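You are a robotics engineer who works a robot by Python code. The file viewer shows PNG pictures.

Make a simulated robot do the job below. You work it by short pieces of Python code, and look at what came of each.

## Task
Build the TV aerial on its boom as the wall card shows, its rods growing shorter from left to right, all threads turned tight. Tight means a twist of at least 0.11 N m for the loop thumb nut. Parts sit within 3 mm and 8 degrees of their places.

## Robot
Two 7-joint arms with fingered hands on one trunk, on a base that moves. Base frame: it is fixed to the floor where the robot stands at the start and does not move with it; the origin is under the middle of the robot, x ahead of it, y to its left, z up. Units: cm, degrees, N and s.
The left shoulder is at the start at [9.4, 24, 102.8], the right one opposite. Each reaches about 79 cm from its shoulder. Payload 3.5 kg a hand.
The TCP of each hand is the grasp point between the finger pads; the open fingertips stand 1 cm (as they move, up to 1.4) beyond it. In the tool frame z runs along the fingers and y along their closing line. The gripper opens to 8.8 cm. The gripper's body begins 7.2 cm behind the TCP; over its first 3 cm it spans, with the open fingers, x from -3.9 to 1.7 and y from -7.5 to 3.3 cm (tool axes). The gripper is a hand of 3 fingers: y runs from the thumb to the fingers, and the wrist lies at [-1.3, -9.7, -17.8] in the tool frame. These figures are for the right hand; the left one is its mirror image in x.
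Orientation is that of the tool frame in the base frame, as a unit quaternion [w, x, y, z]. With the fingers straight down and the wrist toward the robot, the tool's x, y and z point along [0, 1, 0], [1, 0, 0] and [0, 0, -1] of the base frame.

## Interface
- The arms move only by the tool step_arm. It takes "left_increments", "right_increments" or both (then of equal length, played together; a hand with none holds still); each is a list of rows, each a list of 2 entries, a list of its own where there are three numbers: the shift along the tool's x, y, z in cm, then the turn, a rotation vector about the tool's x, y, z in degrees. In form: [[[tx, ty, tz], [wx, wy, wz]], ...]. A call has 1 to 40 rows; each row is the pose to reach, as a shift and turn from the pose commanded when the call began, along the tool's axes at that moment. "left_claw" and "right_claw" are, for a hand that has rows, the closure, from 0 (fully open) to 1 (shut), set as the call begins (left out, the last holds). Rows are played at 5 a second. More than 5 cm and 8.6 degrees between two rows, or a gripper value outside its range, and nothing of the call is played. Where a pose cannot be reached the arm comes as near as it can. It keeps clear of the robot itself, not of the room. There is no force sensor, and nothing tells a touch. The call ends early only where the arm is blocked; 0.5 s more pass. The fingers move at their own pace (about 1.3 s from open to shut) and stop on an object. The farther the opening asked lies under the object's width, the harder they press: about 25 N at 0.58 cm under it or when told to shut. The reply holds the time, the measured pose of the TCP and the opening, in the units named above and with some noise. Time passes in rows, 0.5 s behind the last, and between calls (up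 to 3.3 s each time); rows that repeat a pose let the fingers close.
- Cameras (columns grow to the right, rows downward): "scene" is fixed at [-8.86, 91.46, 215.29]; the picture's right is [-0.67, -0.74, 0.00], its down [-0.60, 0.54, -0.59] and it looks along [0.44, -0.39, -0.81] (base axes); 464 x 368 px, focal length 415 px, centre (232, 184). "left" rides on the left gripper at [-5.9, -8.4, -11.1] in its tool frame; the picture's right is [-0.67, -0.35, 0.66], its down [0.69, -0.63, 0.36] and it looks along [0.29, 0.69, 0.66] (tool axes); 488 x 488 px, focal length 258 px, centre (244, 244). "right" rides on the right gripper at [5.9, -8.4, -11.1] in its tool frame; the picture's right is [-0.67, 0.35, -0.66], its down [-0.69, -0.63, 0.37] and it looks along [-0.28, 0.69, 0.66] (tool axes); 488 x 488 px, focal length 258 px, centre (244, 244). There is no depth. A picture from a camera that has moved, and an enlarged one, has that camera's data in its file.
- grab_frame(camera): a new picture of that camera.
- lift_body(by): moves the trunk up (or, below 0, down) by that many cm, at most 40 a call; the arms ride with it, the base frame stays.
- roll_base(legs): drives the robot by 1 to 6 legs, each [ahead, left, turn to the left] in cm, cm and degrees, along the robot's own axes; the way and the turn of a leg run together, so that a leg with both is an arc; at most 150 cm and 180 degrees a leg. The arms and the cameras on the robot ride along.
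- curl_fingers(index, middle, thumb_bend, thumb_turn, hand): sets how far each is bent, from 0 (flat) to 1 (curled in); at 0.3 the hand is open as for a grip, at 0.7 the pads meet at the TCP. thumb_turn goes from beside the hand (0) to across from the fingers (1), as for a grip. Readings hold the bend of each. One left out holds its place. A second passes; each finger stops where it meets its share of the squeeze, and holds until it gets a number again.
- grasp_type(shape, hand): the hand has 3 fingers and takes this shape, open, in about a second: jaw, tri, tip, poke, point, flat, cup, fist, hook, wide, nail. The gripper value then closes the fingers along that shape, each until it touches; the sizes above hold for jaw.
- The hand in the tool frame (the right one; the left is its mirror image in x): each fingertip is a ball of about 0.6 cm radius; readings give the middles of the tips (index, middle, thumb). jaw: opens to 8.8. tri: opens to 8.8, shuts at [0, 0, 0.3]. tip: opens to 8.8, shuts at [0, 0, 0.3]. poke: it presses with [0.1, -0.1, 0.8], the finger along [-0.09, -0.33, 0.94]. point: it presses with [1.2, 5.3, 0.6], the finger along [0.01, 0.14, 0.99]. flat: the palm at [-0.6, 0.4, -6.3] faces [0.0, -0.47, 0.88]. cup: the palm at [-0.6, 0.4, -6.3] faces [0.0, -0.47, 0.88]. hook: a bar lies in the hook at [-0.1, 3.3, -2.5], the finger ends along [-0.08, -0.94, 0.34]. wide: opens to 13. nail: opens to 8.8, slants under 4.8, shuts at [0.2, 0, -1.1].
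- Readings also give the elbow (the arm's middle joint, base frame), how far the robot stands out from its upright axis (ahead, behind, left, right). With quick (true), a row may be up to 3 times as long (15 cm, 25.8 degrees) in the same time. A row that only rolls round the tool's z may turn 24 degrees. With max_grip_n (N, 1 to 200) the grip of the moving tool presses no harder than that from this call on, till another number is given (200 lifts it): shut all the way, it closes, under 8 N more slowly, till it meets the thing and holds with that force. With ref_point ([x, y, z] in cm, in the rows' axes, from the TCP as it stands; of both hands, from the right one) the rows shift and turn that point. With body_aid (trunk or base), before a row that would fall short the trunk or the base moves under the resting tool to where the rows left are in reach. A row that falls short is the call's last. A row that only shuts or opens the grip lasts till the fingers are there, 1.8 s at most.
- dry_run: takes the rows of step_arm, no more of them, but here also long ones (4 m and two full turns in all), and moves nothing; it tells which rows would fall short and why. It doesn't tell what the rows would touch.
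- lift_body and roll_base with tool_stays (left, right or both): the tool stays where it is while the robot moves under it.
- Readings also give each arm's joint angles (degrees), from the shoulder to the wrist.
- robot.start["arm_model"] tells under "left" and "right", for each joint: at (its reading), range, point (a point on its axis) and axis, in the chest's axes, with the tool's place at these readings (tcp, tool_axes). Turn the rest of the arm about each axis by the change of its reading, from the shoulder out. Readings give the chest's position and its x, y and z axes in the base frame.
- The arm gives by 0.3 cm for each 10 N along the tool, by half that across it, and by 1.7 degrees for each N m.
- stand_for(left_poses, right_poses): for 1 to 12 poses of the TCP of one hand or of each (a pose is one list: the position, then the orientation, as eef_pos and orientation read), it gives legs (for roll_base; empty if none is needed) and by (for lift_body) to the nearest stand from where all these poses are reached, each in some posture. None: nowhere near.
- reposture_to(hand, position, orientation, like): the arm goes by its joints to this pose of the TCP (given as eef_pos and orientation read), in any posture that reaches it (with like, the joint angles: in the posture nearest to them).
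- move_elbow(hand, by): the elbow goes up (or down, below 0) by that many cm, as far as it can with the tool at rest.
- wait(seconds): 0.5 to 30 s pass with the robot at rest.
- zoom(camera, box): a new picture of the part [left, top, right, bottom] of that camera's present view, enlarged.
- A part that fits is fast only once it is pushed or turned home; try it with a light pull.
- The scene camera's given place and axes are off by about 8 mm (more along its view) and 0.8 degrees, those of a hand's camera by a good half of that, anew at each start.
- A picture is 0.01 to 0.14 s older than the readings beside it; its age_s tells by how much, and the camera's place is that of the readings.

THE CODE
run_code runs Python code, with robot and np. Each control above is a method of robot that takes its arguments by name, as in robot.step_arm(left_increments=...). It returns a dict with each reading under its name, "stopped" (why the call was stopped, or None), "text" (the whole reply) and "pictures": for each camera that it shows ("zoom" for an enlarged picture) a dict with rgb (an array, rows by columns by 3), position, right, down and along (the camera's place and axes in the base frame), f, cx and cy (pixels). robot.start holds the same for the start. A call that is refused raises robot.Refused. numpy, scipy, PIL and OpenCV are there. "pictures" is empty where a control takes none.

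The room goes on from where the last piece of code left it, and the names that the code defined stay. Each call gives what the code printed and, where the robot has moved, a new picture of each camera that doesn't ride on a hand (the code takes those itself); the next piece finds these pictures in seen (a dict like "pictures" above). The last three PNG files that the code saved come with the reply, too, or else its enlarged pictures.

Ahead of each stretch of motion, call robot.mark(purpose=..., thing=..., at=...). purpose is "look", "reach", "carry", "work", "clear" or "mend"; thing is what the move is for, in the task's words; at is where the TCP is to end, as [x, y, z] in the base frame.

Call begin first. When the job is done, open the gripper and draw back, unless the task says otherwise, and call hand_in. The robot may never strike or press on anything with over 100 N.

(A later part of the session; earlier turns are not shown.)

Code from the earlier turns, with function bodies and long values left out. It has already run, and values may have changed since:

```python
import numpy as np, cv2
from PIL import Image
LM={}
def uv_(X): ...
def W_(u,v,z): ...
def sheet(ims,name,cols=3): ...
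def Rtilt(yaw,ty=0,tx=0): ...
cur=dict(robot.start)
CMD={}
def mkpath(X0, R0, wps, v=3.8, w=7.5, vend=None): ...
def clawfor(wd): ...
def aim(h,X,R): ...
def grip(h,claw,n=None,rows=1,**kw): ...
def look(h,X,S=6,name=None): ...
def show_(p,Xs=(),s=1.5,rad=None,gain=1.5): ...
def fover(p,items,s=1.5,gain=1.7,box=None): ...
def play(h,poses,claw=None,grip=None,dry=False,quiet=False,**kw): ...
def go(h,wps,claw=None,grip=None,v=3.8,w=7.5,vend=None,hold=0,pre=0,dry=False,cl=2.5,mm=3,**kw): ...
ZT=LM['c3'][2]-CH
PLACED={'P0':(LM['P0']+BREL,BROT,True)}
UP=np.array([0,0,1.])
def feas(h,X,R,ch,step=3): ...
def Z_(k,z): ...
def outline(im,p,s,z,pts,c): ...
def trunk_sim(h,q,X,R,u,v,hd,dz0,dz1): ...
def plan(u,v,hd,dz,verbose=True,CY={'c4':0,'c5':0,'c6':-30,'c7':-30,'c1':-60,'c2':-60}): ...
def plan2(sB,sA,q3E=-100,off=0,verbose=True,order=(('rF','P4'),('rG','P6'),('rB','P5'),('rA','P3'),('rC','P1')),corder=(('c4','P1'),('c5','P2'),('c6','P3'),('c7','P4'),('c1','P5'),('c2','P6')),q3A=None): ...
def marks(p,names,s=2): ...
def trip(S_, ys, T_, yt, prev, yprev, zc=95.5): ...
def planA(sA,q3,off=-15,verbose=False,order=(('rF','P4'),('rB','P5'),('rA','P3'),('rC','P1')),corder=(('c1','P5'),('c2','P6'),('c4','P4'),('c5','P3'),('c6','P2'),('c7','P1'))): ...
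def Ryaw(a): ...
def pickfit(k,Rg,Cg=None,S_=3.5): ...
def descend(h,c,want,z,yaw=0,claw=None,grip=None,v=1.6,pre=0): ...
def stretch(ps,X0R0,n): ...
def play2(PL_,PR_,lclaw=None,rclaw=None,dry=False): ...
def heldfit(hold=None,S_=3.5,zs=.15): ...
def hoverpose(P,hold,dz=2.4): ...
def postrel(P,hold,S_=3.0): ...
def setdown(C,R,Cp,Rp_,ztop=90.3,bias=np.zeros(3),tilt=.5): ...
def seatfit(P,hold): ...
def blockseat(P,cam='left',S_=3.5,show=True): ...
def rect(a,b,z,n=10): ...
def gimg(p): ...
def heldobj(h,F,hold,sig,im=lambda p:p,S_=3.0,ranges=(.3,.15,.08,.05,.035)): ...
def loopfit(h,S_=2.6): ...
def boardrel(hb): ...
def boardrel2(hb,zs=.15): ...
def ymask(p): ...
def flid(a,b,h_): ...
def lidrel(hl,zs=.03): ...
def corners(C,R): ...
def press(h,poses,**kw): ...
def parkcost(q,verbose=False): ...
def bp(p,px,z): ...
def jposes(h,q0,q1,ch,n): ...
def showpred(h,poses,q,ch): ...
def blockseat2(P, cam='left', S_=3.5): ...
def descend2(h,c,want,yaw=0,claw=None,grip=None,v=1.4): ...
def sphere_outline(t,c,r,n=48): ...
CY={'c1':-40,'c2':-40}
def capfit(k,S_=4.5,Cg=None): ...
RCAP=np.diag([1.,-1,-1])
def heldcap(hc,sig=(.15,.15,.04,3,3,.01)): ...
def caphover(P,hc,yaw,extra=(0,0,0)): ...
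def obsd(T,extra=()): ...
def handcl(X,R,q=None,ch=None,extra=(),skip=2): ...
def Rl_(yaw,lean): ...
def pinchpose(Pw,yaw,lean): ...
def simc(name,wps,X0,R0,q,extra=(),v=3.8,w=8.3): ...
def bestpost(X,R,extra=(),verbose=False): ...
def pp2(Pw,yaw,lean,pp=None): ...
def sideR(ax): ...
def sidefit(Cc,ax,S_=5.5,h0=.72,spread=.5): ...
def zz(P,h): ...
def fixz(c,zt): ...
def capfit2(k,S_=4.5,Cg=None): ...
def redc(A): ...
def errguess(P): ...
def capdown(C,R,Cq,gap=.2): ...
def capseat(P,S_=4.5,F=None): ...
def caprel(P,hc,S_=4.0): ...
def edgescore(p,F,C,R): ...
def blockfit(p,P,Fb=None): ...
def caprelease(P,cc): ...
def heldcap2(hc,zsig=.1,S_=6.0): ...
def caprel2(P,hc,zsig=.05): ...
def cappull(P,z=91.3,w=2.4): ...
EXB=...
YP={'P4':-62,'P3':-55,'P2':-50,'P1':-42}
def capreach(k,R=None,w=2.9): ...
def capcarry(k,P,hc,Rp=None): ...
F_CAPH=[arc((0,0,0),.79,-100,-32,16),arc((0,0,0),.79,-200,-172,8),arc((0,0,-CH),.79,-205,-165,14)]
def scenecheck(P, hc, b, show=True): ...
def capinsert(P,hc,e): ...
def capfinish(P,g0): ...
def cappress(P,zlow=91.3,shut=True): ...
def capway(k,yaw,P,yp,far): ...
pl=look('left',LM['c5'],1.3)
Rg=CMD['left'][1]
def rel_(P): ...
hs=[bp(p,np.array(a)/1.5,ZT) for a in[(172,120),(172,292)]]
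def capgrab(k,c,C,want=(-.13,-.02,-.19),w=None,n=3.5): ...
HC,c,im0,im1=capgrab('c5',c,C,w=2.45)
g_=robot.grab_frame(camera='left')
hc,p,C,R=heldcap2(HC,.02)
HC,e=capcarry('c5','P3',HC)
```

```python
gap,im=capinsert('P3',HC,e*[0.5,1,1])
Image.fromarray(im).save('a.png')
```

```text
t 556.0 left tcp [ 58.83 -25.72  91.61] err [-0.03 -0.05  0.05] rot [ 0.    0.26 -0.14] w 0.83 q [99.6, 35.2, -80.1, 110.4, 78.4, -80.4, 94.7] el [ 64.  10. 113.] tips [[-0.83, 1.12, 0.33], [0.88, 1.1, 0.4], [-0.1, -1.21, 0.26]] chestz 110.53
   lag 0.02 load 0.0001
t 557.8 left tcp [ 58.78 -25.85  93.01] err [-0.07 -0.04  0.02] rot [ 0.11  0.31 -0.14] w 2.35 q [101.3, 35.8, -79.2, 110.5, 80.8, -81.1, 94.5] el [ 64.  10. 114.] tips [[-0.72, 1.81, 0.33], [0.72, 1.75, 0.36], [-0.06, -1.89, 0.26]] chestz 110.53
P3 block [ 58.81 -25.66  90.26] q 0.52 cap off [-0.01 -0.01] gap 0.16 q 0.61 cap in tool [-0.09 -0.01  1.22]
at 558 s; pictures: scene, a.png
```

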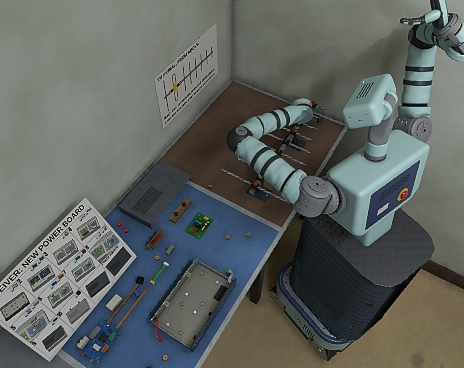

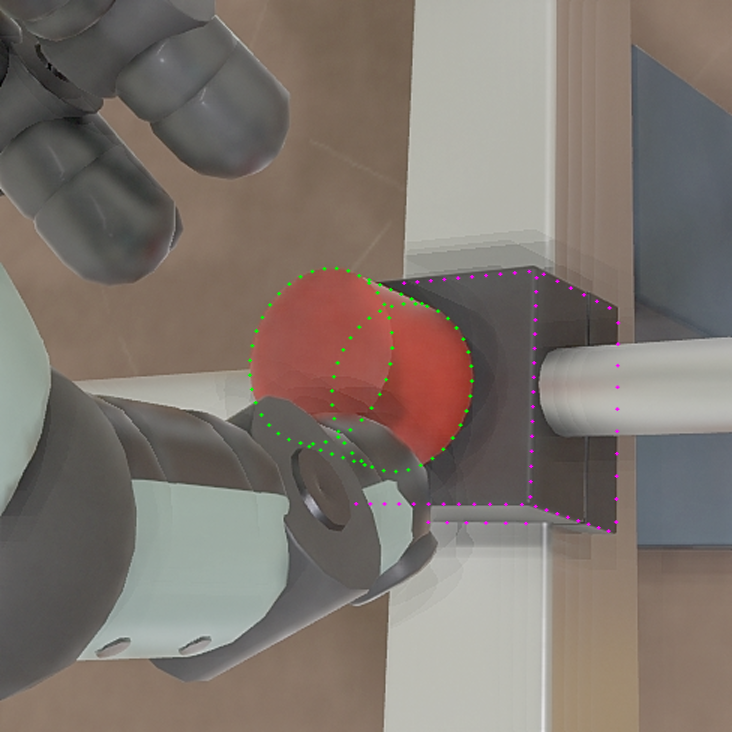

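```python
ok=capfinish('P3',gap); print(ok)
```

```text
t 561.1 left tcp [ 58.9  -25.85  93.01] err [ 0.06 -0.04  0.05] rot [ 0.11  0.31 -0.14] w 0.0 q [101.2, 35.8, -79.1, 110.4, 80.7, -81.1, 94.3] el [ 64.  10. 114.] tips [[-0.73, -0.03, 0.25], [0.66, 0.01, 0.25], [0.0, -0.47, 0.35]] chestz 110.52
   chest [0.1928, -0.016, 0.9811] []
P3 block [ 58.78 -25.84  90.26] q 0.54 cap off [-0.01 -0.03] gap 0.01 q 0.65 cap in tool [-0.15 -0.03  1.28]
t 564.9 left tcp [ 58.87 -25.84  91.3 ] err [ 0.02 -0.03  0.  ] rot [ 0.    0.26 -0.14] w 2.37 q [99.3, 35.0, -80.1, 110.1, 78.0, -80.3, 94.7] el [ 65.   9. 113.] tips [[-0.72, 1.84, 0.45], [0.65, 1.79, 0.27], [-0.02, -1.86, 0.19]] chestz 110.53
t 566.6 left tcp [ 58.86 -25.73  91.42] err [ 0.01  0.08 -0.28] rot [ 0.16  0.2  -0.14] w 0.93 q [99.4, 35.2, -80.0, 110.3, 78.3, -80.4, 94.7] el [ 65.   9. 113.] tips [[-0.69, 0.87, 0.36], [0.65, 1.0, 0.34], [0.01, -1.33, 0.15]] chestz 110.57
   hand rose 0.12 [0.1936, -0.0165, 0.9809]
P3 block [ 58.79 -25.78  90.26] q 0.49 cap off [-0.01 -0.02] gap 0.03 q 0.50 cap in tool [-0.16 -0.05 -0.21]
True
at 567 s; pictures: scene, a.png
```

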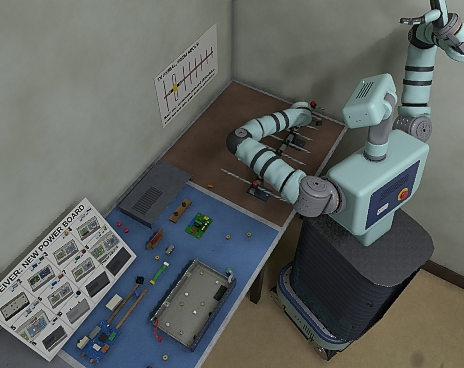

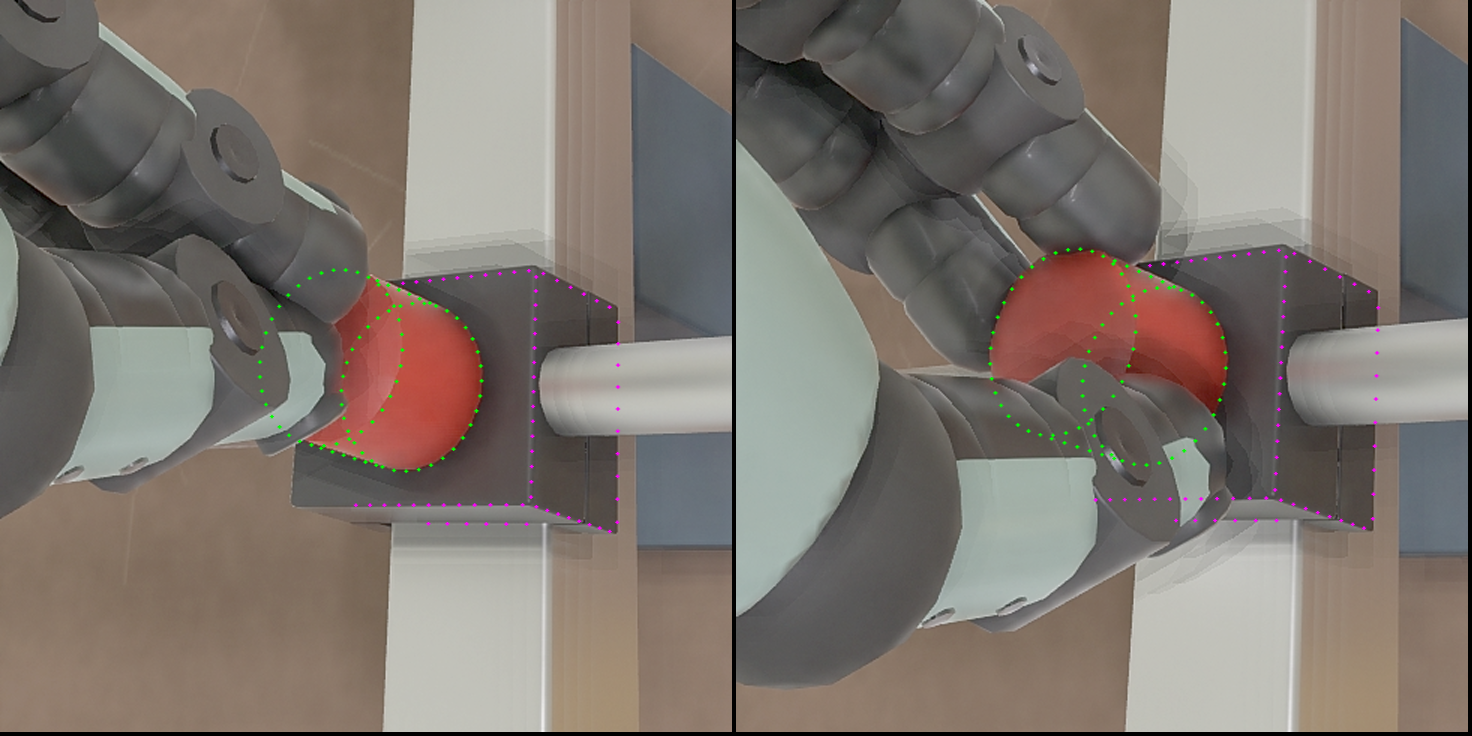

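```python
PLACED['P3']=PLACED['P3'][:2]+(True,)
CY['c6']=20
C,c=capreach('c6',w=2.5)
```

```text
reach    n22 q [66, 89, -85, 54, 107, -39, 39] m19 err0.0 dq12 |q6|min 39 clear 1.9 (sphere 10, row 20)
t 573.3 left tcp [92.34 44.18 84.74] err [ 0.02  0.01 -0.01] rot [0.02 0.14 0.  ] w 2.21 q [65.8, 90.3, -83.9, 56.2, 104.6, -39.0, 41.7] el [ 56.  38. 112.] tips [[-0.81, 1.85, 0.39], [0.71, 1.8, 0.34], [0.05, -1.93, 0.34]] chestz 110.46
c6 [92.49 43.97 81.55] q 0.74 in tool [-0.37  0.15  3.09]
   depth: picture 3.09 reading 3.19 command 3.15 size 3.24 -> in tool [-0.35  0.18  3.14]
at 573 s; pictures: scene, a.png
```

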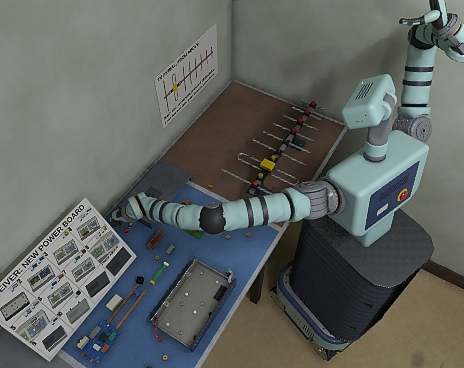

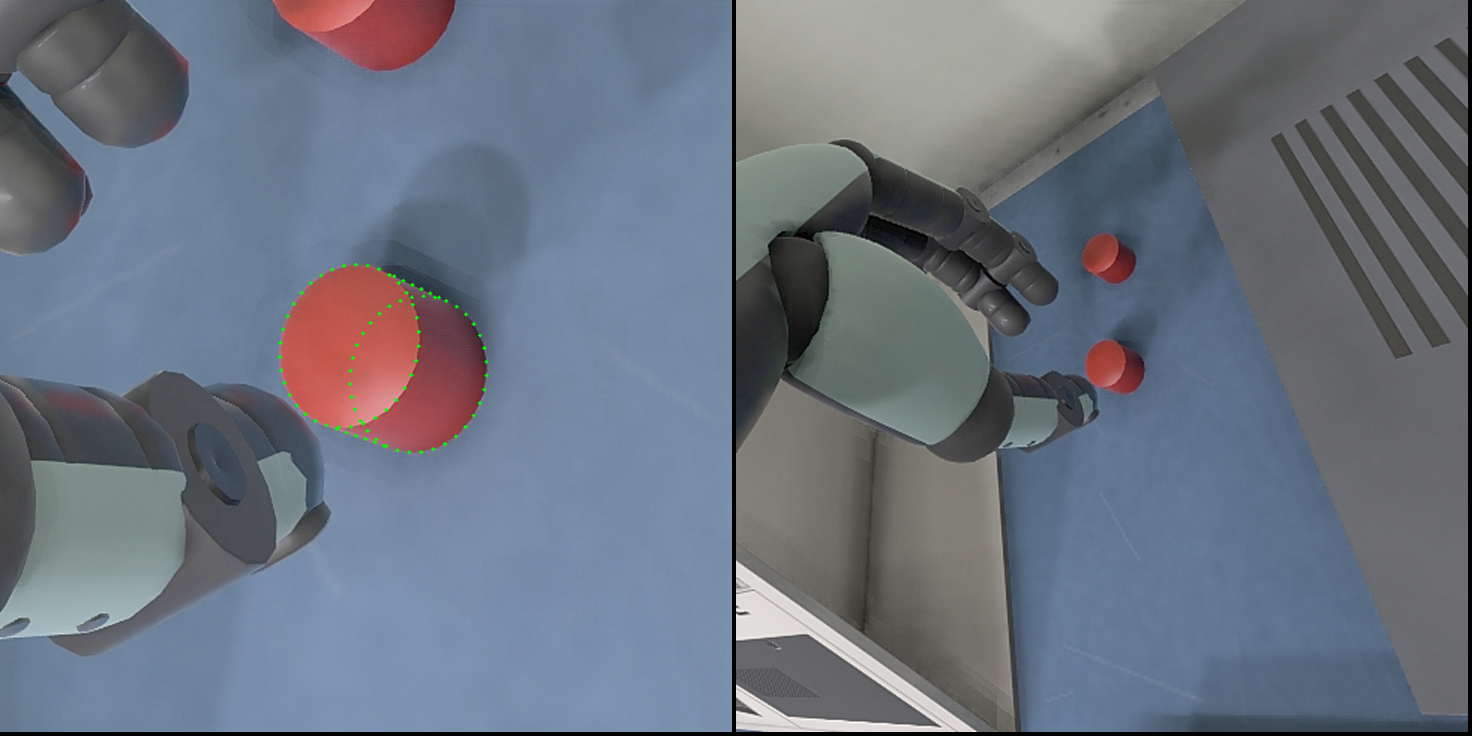

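```python
pl=look('left',LM['c6'],1.3); pv=[uv_(bp(pl,np.array(a)/1.5,ZT)).round(1) for a in[(997-736,460),(1018-736,725)]]; print('panel foot',pv)
C7,c7,p7,_=capfit('c7'); LM['c7']=C7.copy()
assert min(a[1] for a in pv)>49.8
HC,c,im0,im1=capgrab('c6',c,C)
sheet([im0,im1],'a.png',2)
```

```text
panel foot [array([90.9, 50.3, 80.3]), array([83. , 50.2, 80.3])]
c7 [96.6  43.23 81.55] q 0.73 in tool [-2.46  3.76  3.09]
t 574.6 left tcp [92.56 44.07 81.32] err [-0.02  0.01 -0.1 ] rot [ 0.07 -0.01  0.11] w 2.21 q [62.5, 86.0, -83.6, 52.1, 104.7, -35.3, 40.0] el [ 56.  38. 110.] tips [[-0.81, 1.85, 0.39], [0.71, 1.8, 0.34], [0.05, -1.93, 0.34]] chestz 110.45
c6 [92.56 43.99 81.55] q 0.57 in tool [-0.08 -0.03 -0.24]
   depth: picture -0.24 reading -0.23 command -0.18 size -0.19 -> in tool [-0.07 -0.01 -0.22]
t 575.7 left tcp [92.57 44.09 81.36] err [-0.01  0.03 -0.06] rot [ 0.07 -0.01  0.11] w 0.95 q [62.6, 86.1, -83.6, 52.1, 104.7, -35.3, 40.0] el [ 56.  38. 110.] tips [[-0.66, 1.0, 0.29], [0.75, 1.09, 0.24], [0.07, -1.17, 0.3]] chestz 110.45
free depth:
  s 0.585 q 1.00 top [-0.1   0.03 -0.29] bottom [0.01 0.06 0.98] tilt [-1.1  4.8  0.2]
  s 0.585 q 1.00 top [-0.1   0.03 -0.29] bottom [0.01 0.05 0.97] tilt [-1.1  4.8  0.2]
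  s 0.584 q 1.00 top [-0.1   0.02 -0.29] bottom [0.01 0.06 0.97] tilt [-2.   4.7 -0.2]
anchored:
  s 0.586 q 1.00 top [-0.07  0.09 -0.22] bottom [0.04 0.12 1.04] tilt [-1.6  4.8  0.1]
  s 0.586 q 1.00 top [-0.06  0.1  -0.21] bottom [0.04 0.12 1.05] tilt [-1.2  4.7  0.2]
  s 0.586 q 1.00 top [-0.07  0.08 -0.22] bottom [0.04 0.12 1.04] tilt [-1.7  4.7  0. ]
at 576 s; pictures: scene, a.png
```

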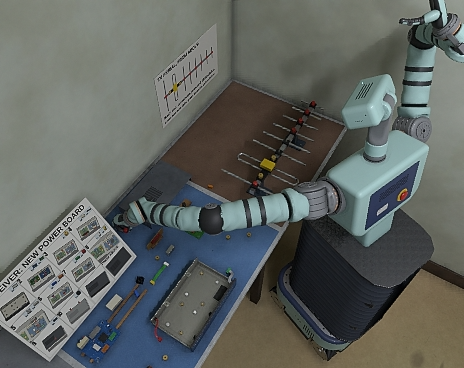

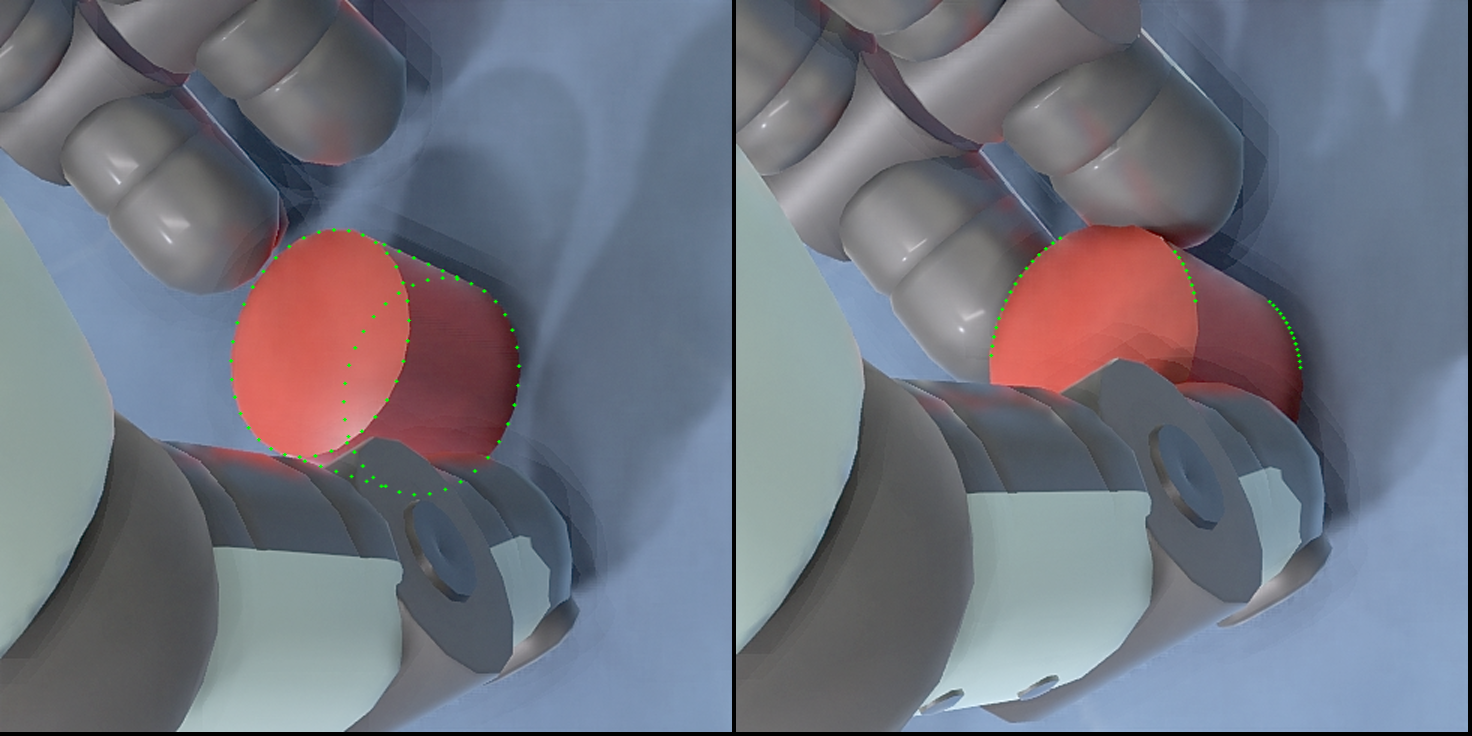

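```python
HC=(fixz(HC[0],-.235),HC[1])
HC,e=capcarry('c6','P2',HC)
```

```text
carry    n23 q [99, 46, -79, 123, 80, -85, 103] m17 err0.0 dq11 |q6|min 38 clear 1.9 (sphere 10, row 1)
t 581.5 left tcp [ 58.72 -19.2   92.77] err [0.01 0.07 0.01] rot [0.1  0.05 0.04] w 1.01 q [100.3, 46.1, -80.7, 124.2, 80.0, -84.6, 104.2] el [ 65.  15. 115.] tips [[-0.8, 0.95, 0.29], [0.75, 1.09, 0.24], [-0.02, -1.23, 0.15]] chestz 110.44
  s 0.559 q 1.00 top [-0.03  0.11 -0.24] bottom [0.06 0.1  1.02] tilt [0.4 4.1 0.1]
  s 0.559 q 1.00 top [-0.02  0.11 -0.24] bottom [0.07 0.11 1.03] tilt [0.2 4.  0.1]
  s 0.559 q 1.00 top [-0.02  0.11 -0.23] bottom [0.07 0.11 1.03] tilt [-0.1  4.  -0. ]
  depth: picture 2.46 reading 2.51 command 2.50 size 2.06 score 0.52 
  tip - cap bottom (tool) [-0.05  0.15  0.5 ]
at 582 s; pictures: scene, a.png
```

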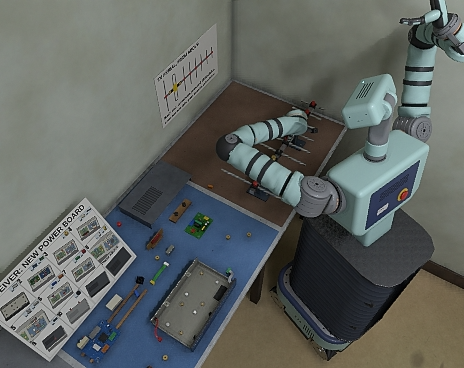

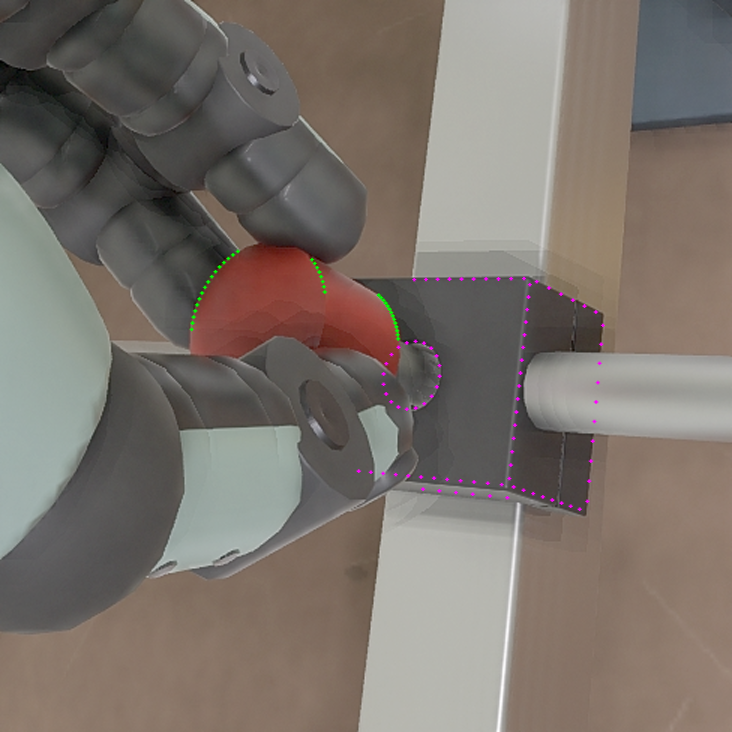

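```python
X0,R0=CMD['left']; r=play('left',[(X0+R0@np.array([e[0]+.02,e[1],0])-UP*.25,R0)])
HC,e,im0=caprel2('P2',HC,.02)
if np.hypot(e[0],e[1])<.12:
    gap,im=capinsert('P2',HC,e); sheet([im0,im],'a.png',2)
else: Image.fromarray(im0).save('a.png')
```

```text
t 582.1 left tcp [ 58.73 -19.46  92.42] err [-0.05 -0.06 -0.09] rot [0.1  0.05 0.04] w 1.02 q [100.0, 45.7, -80.8, 123.7, 79.6, -84.5, 104.0] el [ 65.  15. 115.] tips [[-0.8, 0.95, 0.29], [0.75, 1.09, 0.24], [-0.02, -1.23, 0.15]] chestz 110.44
  s 0.566 q 1.00 top [-0.03  0.11 -0.25] bottom [0.06 0.1  1.02] tilt [0.6 4.  0.1]
  s 0.566 q 1.00 top [-0.03  0.11 -0.25] bottom [0.06 0.1  1.02] tilt [0.6 3.9 0.1]
  s 0.565 q 1.00 top [-0.03  0.1  -0.25] bottom [0.06 0.1  1.02] tilt [0.2 3.9 0. ]
  depth: picture 2.06 reading 2.16 command 2.25 size 1.80 score 0.52 
  tip - cap bottom (tool) [-0.01 -0.11  0.17]
t 583.2 left tcp [ 58.7  -19.36  91.66] err [-0.03 -0.01  0.04] rot [0.1  0.05 0.04] w 1.02 q [98.9, 45.5, -81.3, 123.8, 78.0, -84.3, 104.3] el [ 65.  15. 114.] tips [[-0.8, 0.95, 0.29], [0.75, 1.09, 0.24], [-0.02, -1.23, 0.15]] chestz 110.44
   lag 0.13 load 0.0000
t 584.9 left tcp [ 58.75 -19.46  93.11] err [-0.06  0.03  0.04] rot [0.1  0.05 0.04] w 2.35 q [100.7, 46.0, -80.4, 123.6, 80.7, -84.6, 103.6] el [ 65.  15. 115.] tips [[-0.83, 1.69, 0.3], [0.73, 1.84, 0.43], [-0.02, -1.81, 0.21]] chestz 110.44
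P2 block [ 58.76 -19.53  90.26] q 0.53 cap off [0.   0.01] gap 0.11 q 0.57 cap in tool [-0.01 -0.12  1.25]
at 585 s; pictures: scene, a.png
```

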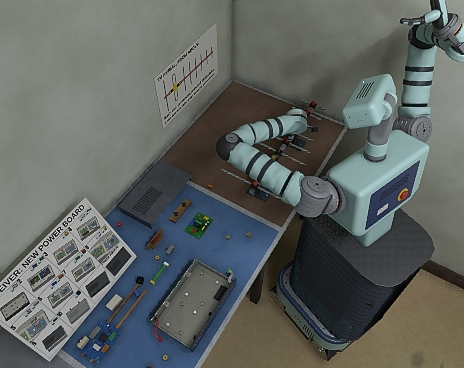

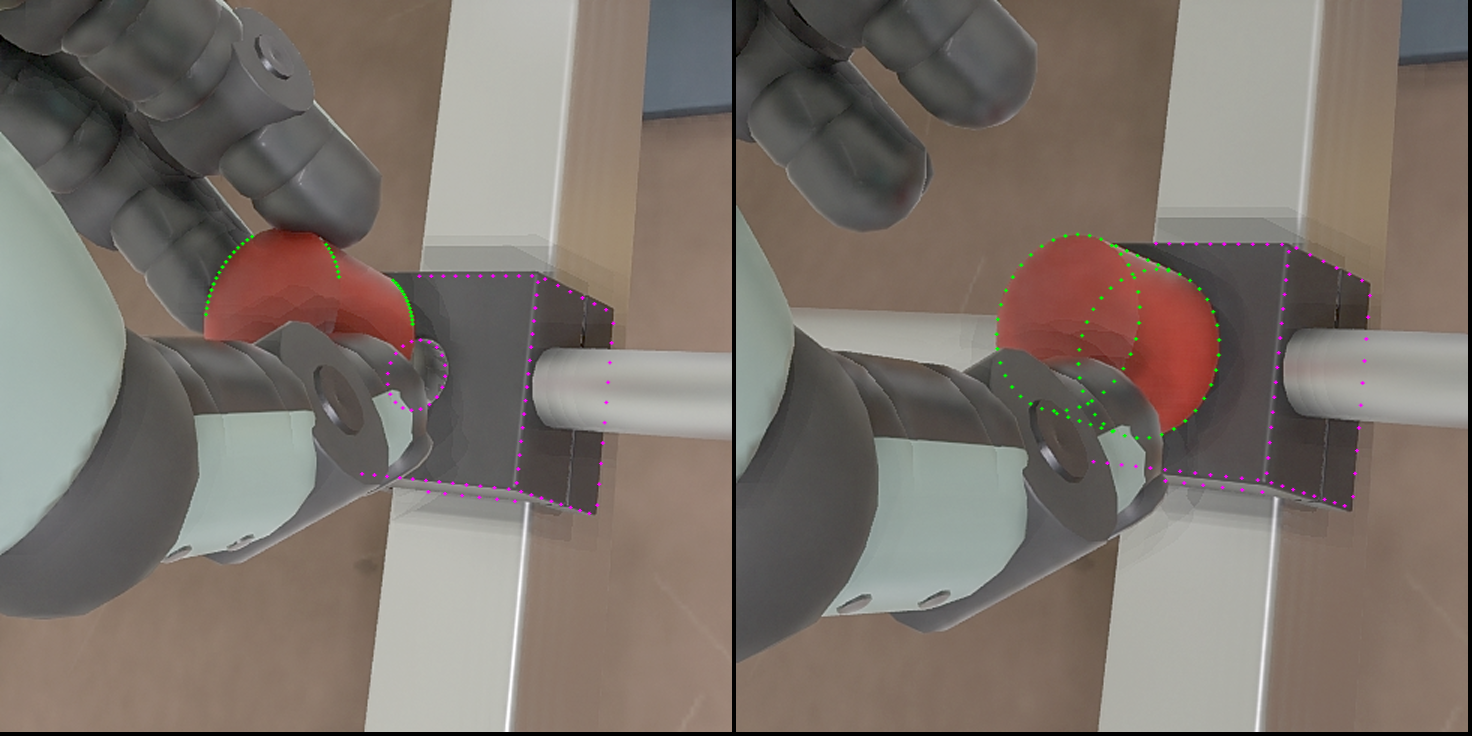

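```python
ok=capfinish('P2',gap); print(ok)
```

```text
t 588.0 left tcp [ 58.77 -19.48  93.11] err [-0.04  0.01  0.07] rot [0.05 0.16 0.19] w 0.0 q [100.6, 46.0, -80.3, 123.6, 80.7, -84.6, 103.6] el [ 65.  15. 115.] tips [[-0.64, 0.35, 0.3], [0.76, 0.1, 0.33], [-0.06, -0.25, 0.27]] chestz 110.43
   chest [0.1934, -0.0159, 0.981] []
P2 block [ 58.76 -19.48  90.26] q 0.55 cap off [-0.01 -0.03] gap 0.04 q 0.74 cap in tool [-0.02 -0.15  1.32]
t 589.7 left tcp [ 58.92 -19.55  91.33] err [ 0.11 -0.07  0.03] rot [ 0.05  0.16 -0.06] w 2.36 q [98.5, 45.0, -81.4, 123.3, 77.5, -84.2, 104.2] el [ 65.  14. 114.] tips [[-0.75, 1.73, 0.33], [0.71, 1.8, 0.38], [0.05, -1.8, 0.18]] chestz 110.44
t 591.4 left tcp [ 58.85 -19.56  91.68] err [ 0.04 -0.07 -0.02] rot [ 0.2   0.11 -0.06] w 0.67 q [98.9, 45.2, -81.2, 123.4, 78.1, -84.3, 104.0] el [ 65.  15. 114.] tips [[-0.8, 0.6, 0.39], [0.71, 1.09, 0.34], [-0.03, -1.3, 0.32]] chestz 110.43
   hand rose 0.35 [0.1936, -0.016, 0.981]
P2 block [ 58.75 -19.36  90.26] q 0.51 cap off [-0.01 -0.02] gap 0.07 q 0.45 cap in tool [ 0.07 -0.13 -0.01]
True
at 591 s; pictures: scene, a.png
```

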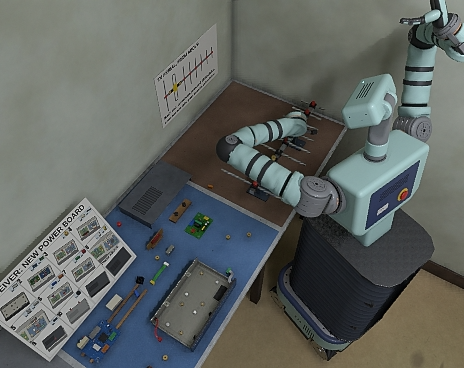

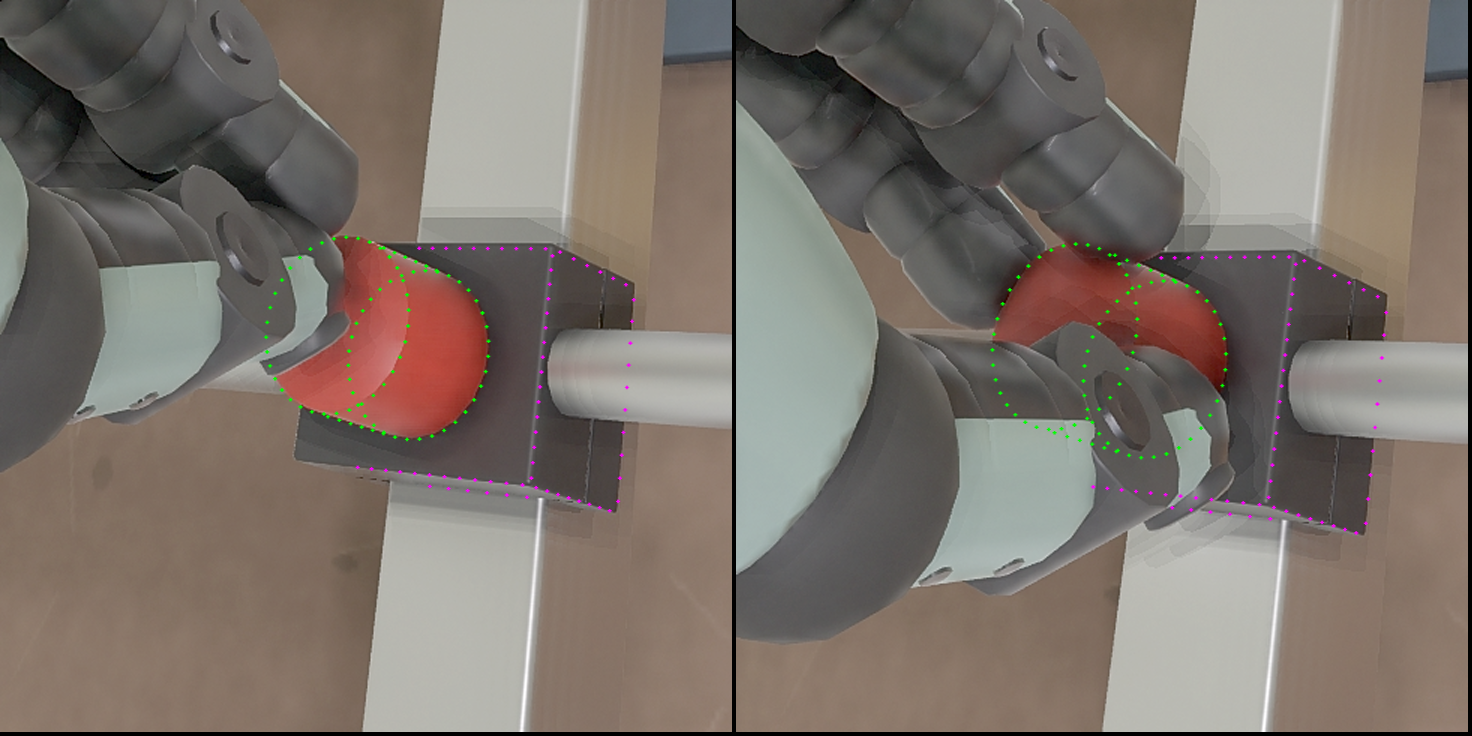

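```python
PLACED['P2']=PLACED['P2'][:2]+(True,)
EXB+= [((83+du,50.3,80.3),(83+du,50.3,80.3+du*1.68),.2) for du in(3,6,9,12,15)]
for yaw,tx in((22,0),(27,0),(25,-3),(25,3),(25,5)):
    Rg=Rtilt(yaw,0,tx); CY['c7']=yaw; via,H=capway('c7',yaw,None,None,0); via[-1]=(via[-1][0],Rg,via[-1][2])
    X,R=CMD['left']; q=np.array(cur['left_joint angles']); print(yaw,tx,'z axis',uv_(Rg[:,2]))
    wps=[(X+UP*4.3,R,2.5)]+via+[(H,Rg,0),(Z_('c7',81.35),Rg,0)]
    t=play('left',mkpath(X,R,wps,4.3,8),dry=True)
    X,R,q=simc('c7',wps,X,R,q,EXB,v=4.3,w=8); print('   ',t.split('\n')[0][:200])
```

```text
22 0 z axis [ 0.  0. -1.]
c7       n22 q [66, 68, -75, 20, 116, -45, 22] m17 err0.0 dq19 |q6|min 45 clear 2.1 (sphere 2, row 21)
    every row is in reach
27 0 z axis [ 0.  0. -1.]
c7       n22 q [66, 69, -77, 22, 110, -45, 33] m17 err0.0 dq18 |q6|min 45 clear 2.1 (sphere 2, row 21)
    every row is in reach
25 -3 z axis [ 0.05  0.02 -1.  ]
c7       n22 q [65, 74, -80, 33, 105, -39, 39] m17 err0.0 dq15 |q6|min 39 clear 2.0 (sphere 2, row 21)
    every row is in reach
25 3 z axis [-0.05 -0.02 -1.  ]
c7       n22 q [66, 70, -78, 23, 116, -49, 30] m6 err1.5 dq23 |q6|min 49 clear 2.0 (sphere 5, row 21)
    left hand would fall short: row 22 (row 22: the arm is stretched; short by 1.5 cm and 0.0 degrees; the last pose is in reach with the trunk moved by -15.0 cm; with body_aid the robot looks for a place
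25 5 z axis [-0.08 -0.04 -1.  ]
c7       n22 q [67, 67, -76, 17, 118, -53, 26] m0 err1.8 dq28 |q6|min 53 clear 1.9 (sphere 5, row 21)
    left hand would fall short: row 20, 21, 22 (row 20: the arm is stretched; short by 1.0 cm and 0.0 degrees; the last pose is in reach with the trunk moved by -15.0 cm; with body_aid the robot looks for
at 591 s; pictures: scene
```

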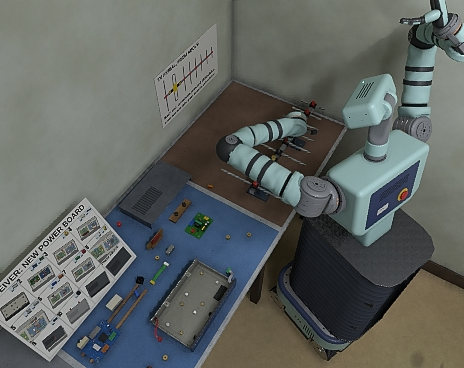

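```python
CY['c7']=25; R7=Rtilt(25,0,-2.5)
def capreach7():
    X0,R0=CMD['left']; via,H=capway('c7',25,None,None,0); via[-1]=(via[-1][0],R7,via[-1][2]); Xh,Rh=aim('left',H+W_(.05,-.1,0),R7)
    wps=[(X0+UP*4.3,R0,2.5)]+via+[(Xh,Rh,0)]
    simc('reach',wps,X0,R0,np.array(cur['left_joint angles']),EXB,v=4.3,w=8)
    robot.mark(purpose='reach',thing='red cap',at=[float(v) for v in Z_('c7',81.38)])
    r=go('left',wps,v=4.3,w=8,claw=clawfor(2.7),grip=3.5,pre=1)
    C,c,p,im=capfit2('c7'); pl=look('left',LM['c7'],1.3); sheet([im,show_(pl,s=1.5)],'a.png',2); return C,c
C,c=capreach7()
```

```text
reach    n21 q [68, 78, -81, 38, 103, -43, 42] m17 err0.0 dq16 |q6|min 43 clear 3.1 (sphere 11, row 19)
t 598.1 left tcp [96.62 43.07 84.8 ] err [ 0.08 -0.15  0.05] rot [0.24 0.13 0.09] w 2.68 q [69.1, 79.7, -82.5, 41.1, 102.2, -42.8, 44.6] el [ 59.  35. 110.] tips [[-0.69, 1.83, 0.41], [0.69, 1.96, 0.44], [-0.02, -2.09, 0.2]] chestz 110.52
c7 [96.66 43.11 81.55] q 0.64 in tool [-0.06  0.02  3.04]
   depth: picture 3.04 reading 3.25 command 3.15 size 3.25 -> in tool [-0.02  0.09  3.15]
at 598 s; pictures: scene, a.png
```

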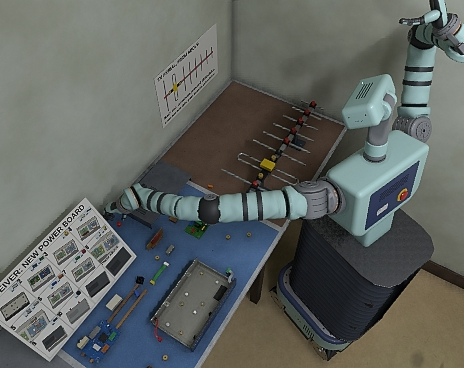

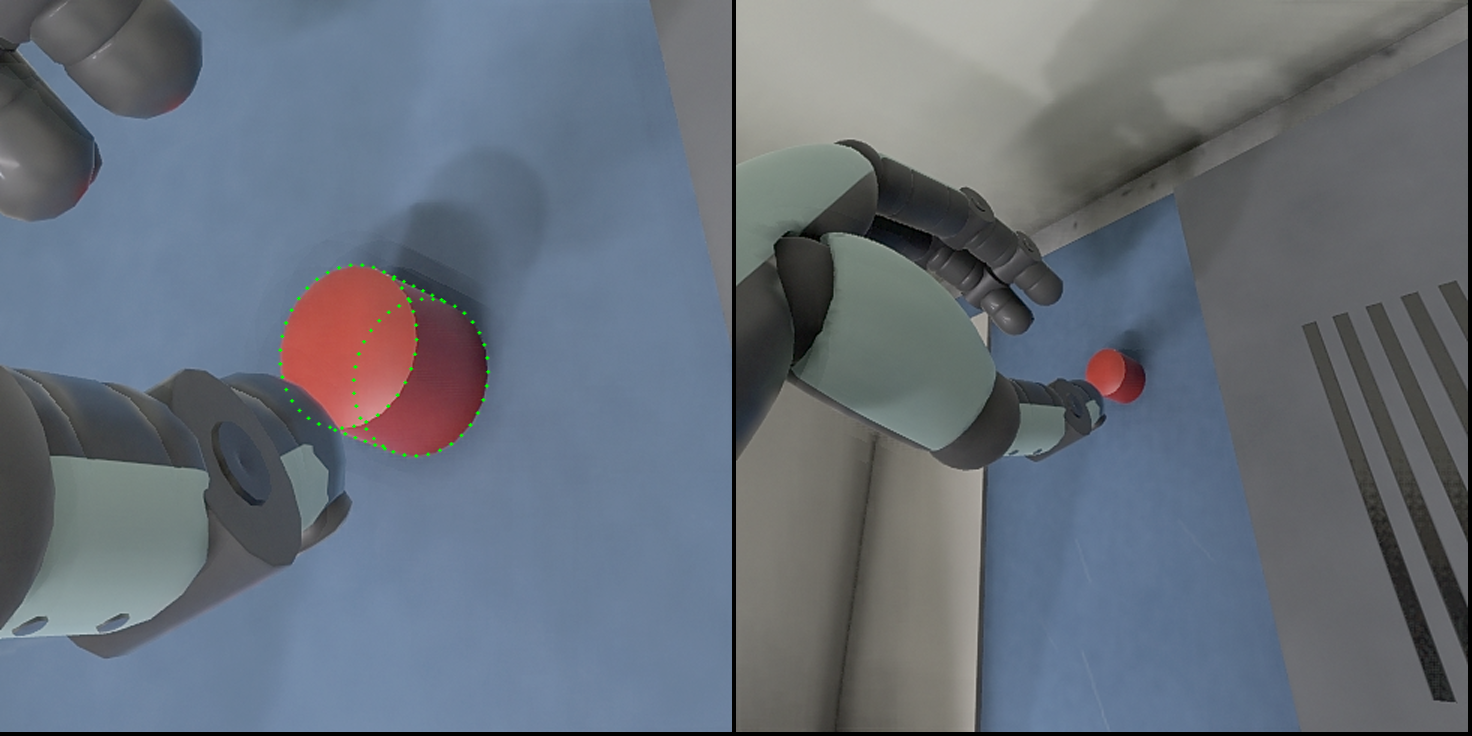

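```python
HC,c,im0,im1=capgrab('c7',c,C)
sheet([im0,im1],'a.png',2)
```

```text
t 599.5 left tcp [96.71 43.4  81.5 ] err [-0.01 -0.04  0.08] rot [0.24 0.13 0.09] w 2.68 q [65.4, 74.5, -80.5, 33.8, 104.2, -39.7, 39.3] el [ 60.  34. 108.] tips [[-0.69, 1.83, 0.41], [0.69, 1.96, 0.44], [-0.02, -2.09, 0.2]] chestz 110.52
c7 [96.65 43.27 81.54] q 0.73 in tool [-0.25 -0.07 -0.24]
   depth: picture -0.24 reading -0.05 command -0.18 size -0.14 -> in tool [-0.21 -0.01 -0.16]
t 600.8 left tcp [96.71 43.4  81.5 ] err [-0.01 -0.04  0.08] rot [0.24 0.13 0.09] w 0.87 q [65.4, 74.5, -80.5, 33.8, 104.2, -39.7, 39.3] el [ 60.  34. 108.] tips [[-0.74, 0.92, 0.39], [0.68, 1.04, 0.32], [-0.06, -1.23, 0.26]] chestz 110.52
free depth:
  s 0.585 q 0.97 top [-0.28 -0.02 -0.3 ] bottom [-0.2  -0.17  0.96] tilt [ 6.6  3.7 -0.1]
  s 0.584 q 0.97 top [-0.28 -0.01 -0.3 ] bottom [-0.2  -0.17  0.96] tilt [7.1 3.7 0.3]
  s 0.584 q 0.97 top [-0.29 -0.01 -0.3 ] bottom [-0.2  -0.18  0.95] tilt [7.8 3.8 0.1]
anchored:
  s 0.585 q 0.97 top [-0.23  0.09 -0.17] bottom [-0.15 -0.05  1.09] tilt [ 6.2  3.7 -0.1]
  s 0.585 q 0.97 top [-0.23  0.09 -0.16] bottom [-0.15 -0.05  1.1 ] tilt [6.4 3.6 0.3]
  s 0.585 q 0.97 top [-0.23  0.12 -0.15] bottom [-0.14 -0.05  1.11] tilt [ 7.5  3.9 -0.4]
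at 601 s; pictures: scene, a.png
```

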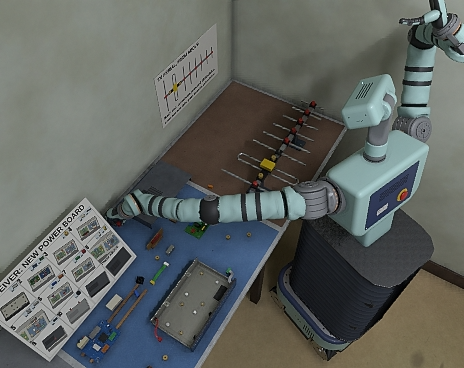

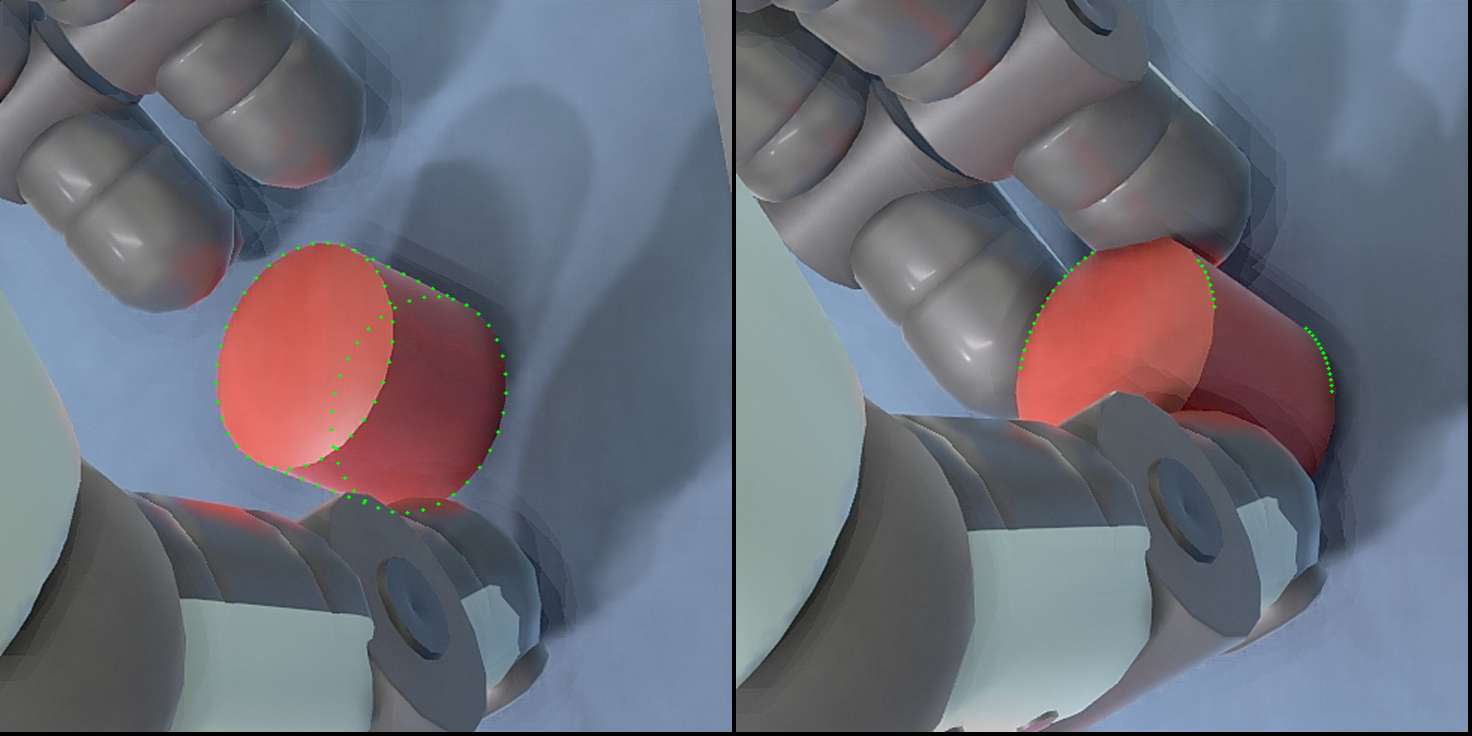

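```python
X0,R0=CMD['left']; HC=(fixz(HC[0],-.19),HC[1])
hA,p,C,R=heldcap2(HC,.02); im0=fover(p,[(F_CAPH,C,R)])
robot.mark(purpose='carry',thing='red cap',at=[float(v) for v in Z_('P1',91.45)])
r=go('left',[(X0+UP*1.2,R0,0)],v=.5)
hB,p,C,R=heldcap2(HC,.02); im1=fover(p,[(F_CAPH,C,R)])
sheet([im0,im1],'a.png',2)
```

```text
s 0.585 q 0.97 top [-0.24  0.09 -0.19] bottom [-0.16 -0.09  1.06] tilt [7.9 3.8 0.1]
  s 0.584 q 0.97 top [-0.24  0.07 -0.19] bottom [-0.16 -0.08  1.07] tilt [6.8 3.6 0.3]
  s 0.584 q 0.97 top [-0.24  0.08 -0.19] bottom [-0.16 -0.08  1.06] tilt [ 7.6  3.9 -0.3]
t 602.1 left tcp [96.68 43.37 82.64] err [-0.04 -0.07  0.02] rot [0.24 0.13 0.09] w 0.96 q [66.4, 76.4, -80.6, 36.3, 103.3, -40.9, 41.1] el [ 60.  34. 108.] tips [[-0.73, 0.96, 0.3], [0.68, 1.04, 0.32], [-0.06, -1.23, 0.26]] chestz 110.52
  s 0.583 q 0.97 top [-0.22  0.09 -0.2 ] bottom [-0.18 -0.06  1.06] tilt [ 6.7  1.9 -0.4]
  s 0.581 q 0.97 top [-0.21  0.06 -0.19] bottom [-0.17 -0.04  1.07] tilt [ 4.4  1.5 -0.1]
  s 0.581 q 0.97 top [-0.21  0.06 -0.2 ] bottom [-0.18 -0.05  1.07] tilt [ 5.1  1.6 -0.2]
at 602 s; pictures: scene, a.png
```

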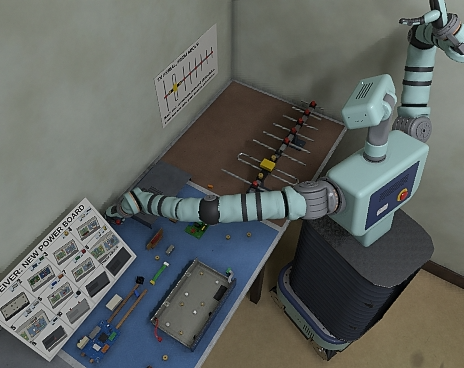

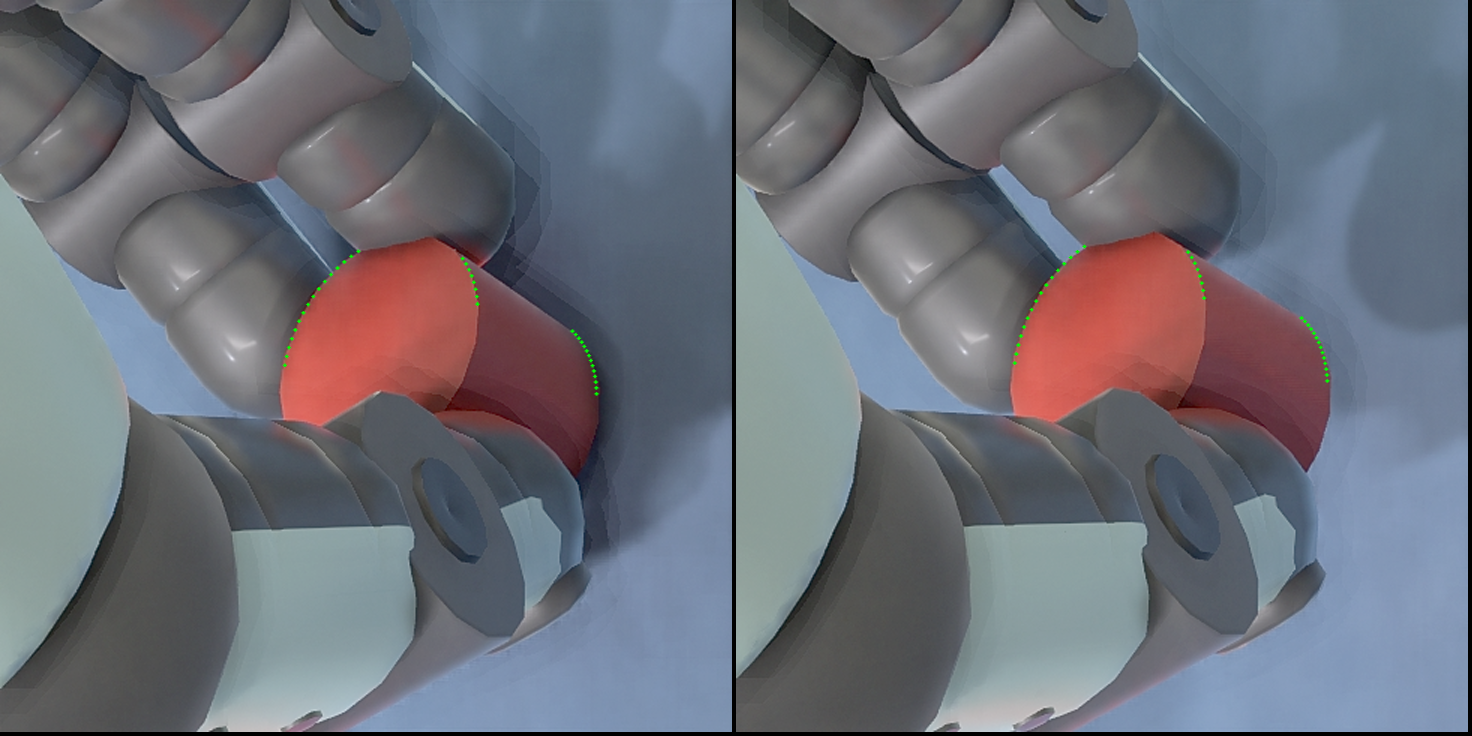

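```python
HC=hB; YP['P1']=-48
HC,e=capcarry('c7','P1',HC,Rp=Rtilt(YP['P1'],0,-3))
```

```text
carry    n21 q [96, 58, -80, 137, 74, -85, 107] m7 err0.0 dq15 |q6|min 43 clear 2.2 (sphere 2, row 20)
t 607.4 left tcp [ 59.01 -12.67  92.82] err [ 0.07 -0.07  0.02] rot [-0.18  0.04 -0.06] w 0.96 q [95.0, 58.6, -79.9, 137.5, 73.8, -85.7, 107.8] el [ 65.  22. 115.] tips [[-0.73, 0.96, 0.3], [0.7, 0.85, 0.28], [-0.06, -1.23, 0.26]] chestz 110.81
  s 0.561 q 0.97 top [-0.26  0.16 -0.19] bottom [-0.17  0.01  1.07] tilt [ 6.7  3.7 -0.4]
  s 0.561 q 0.97 top [-0.26  0.16 -0.19] bottom [-0.18  0.    1.06] tilt [7.2 3.7 0.1]
  s 0.561 q 0.97 top [-0.26  0.15 -0.2 ] bottom [-0.18  0.01  1.06] tilt [ 6.6  3.7 -0.3]
  depth: picture 2.51 reading 2.56 command 2.54 size 2.13 score 0.53 
  tip - cap bottom (tool) [-0.18 -0.    0.5 ]
at 607 s; pictures: scene, a.png
```

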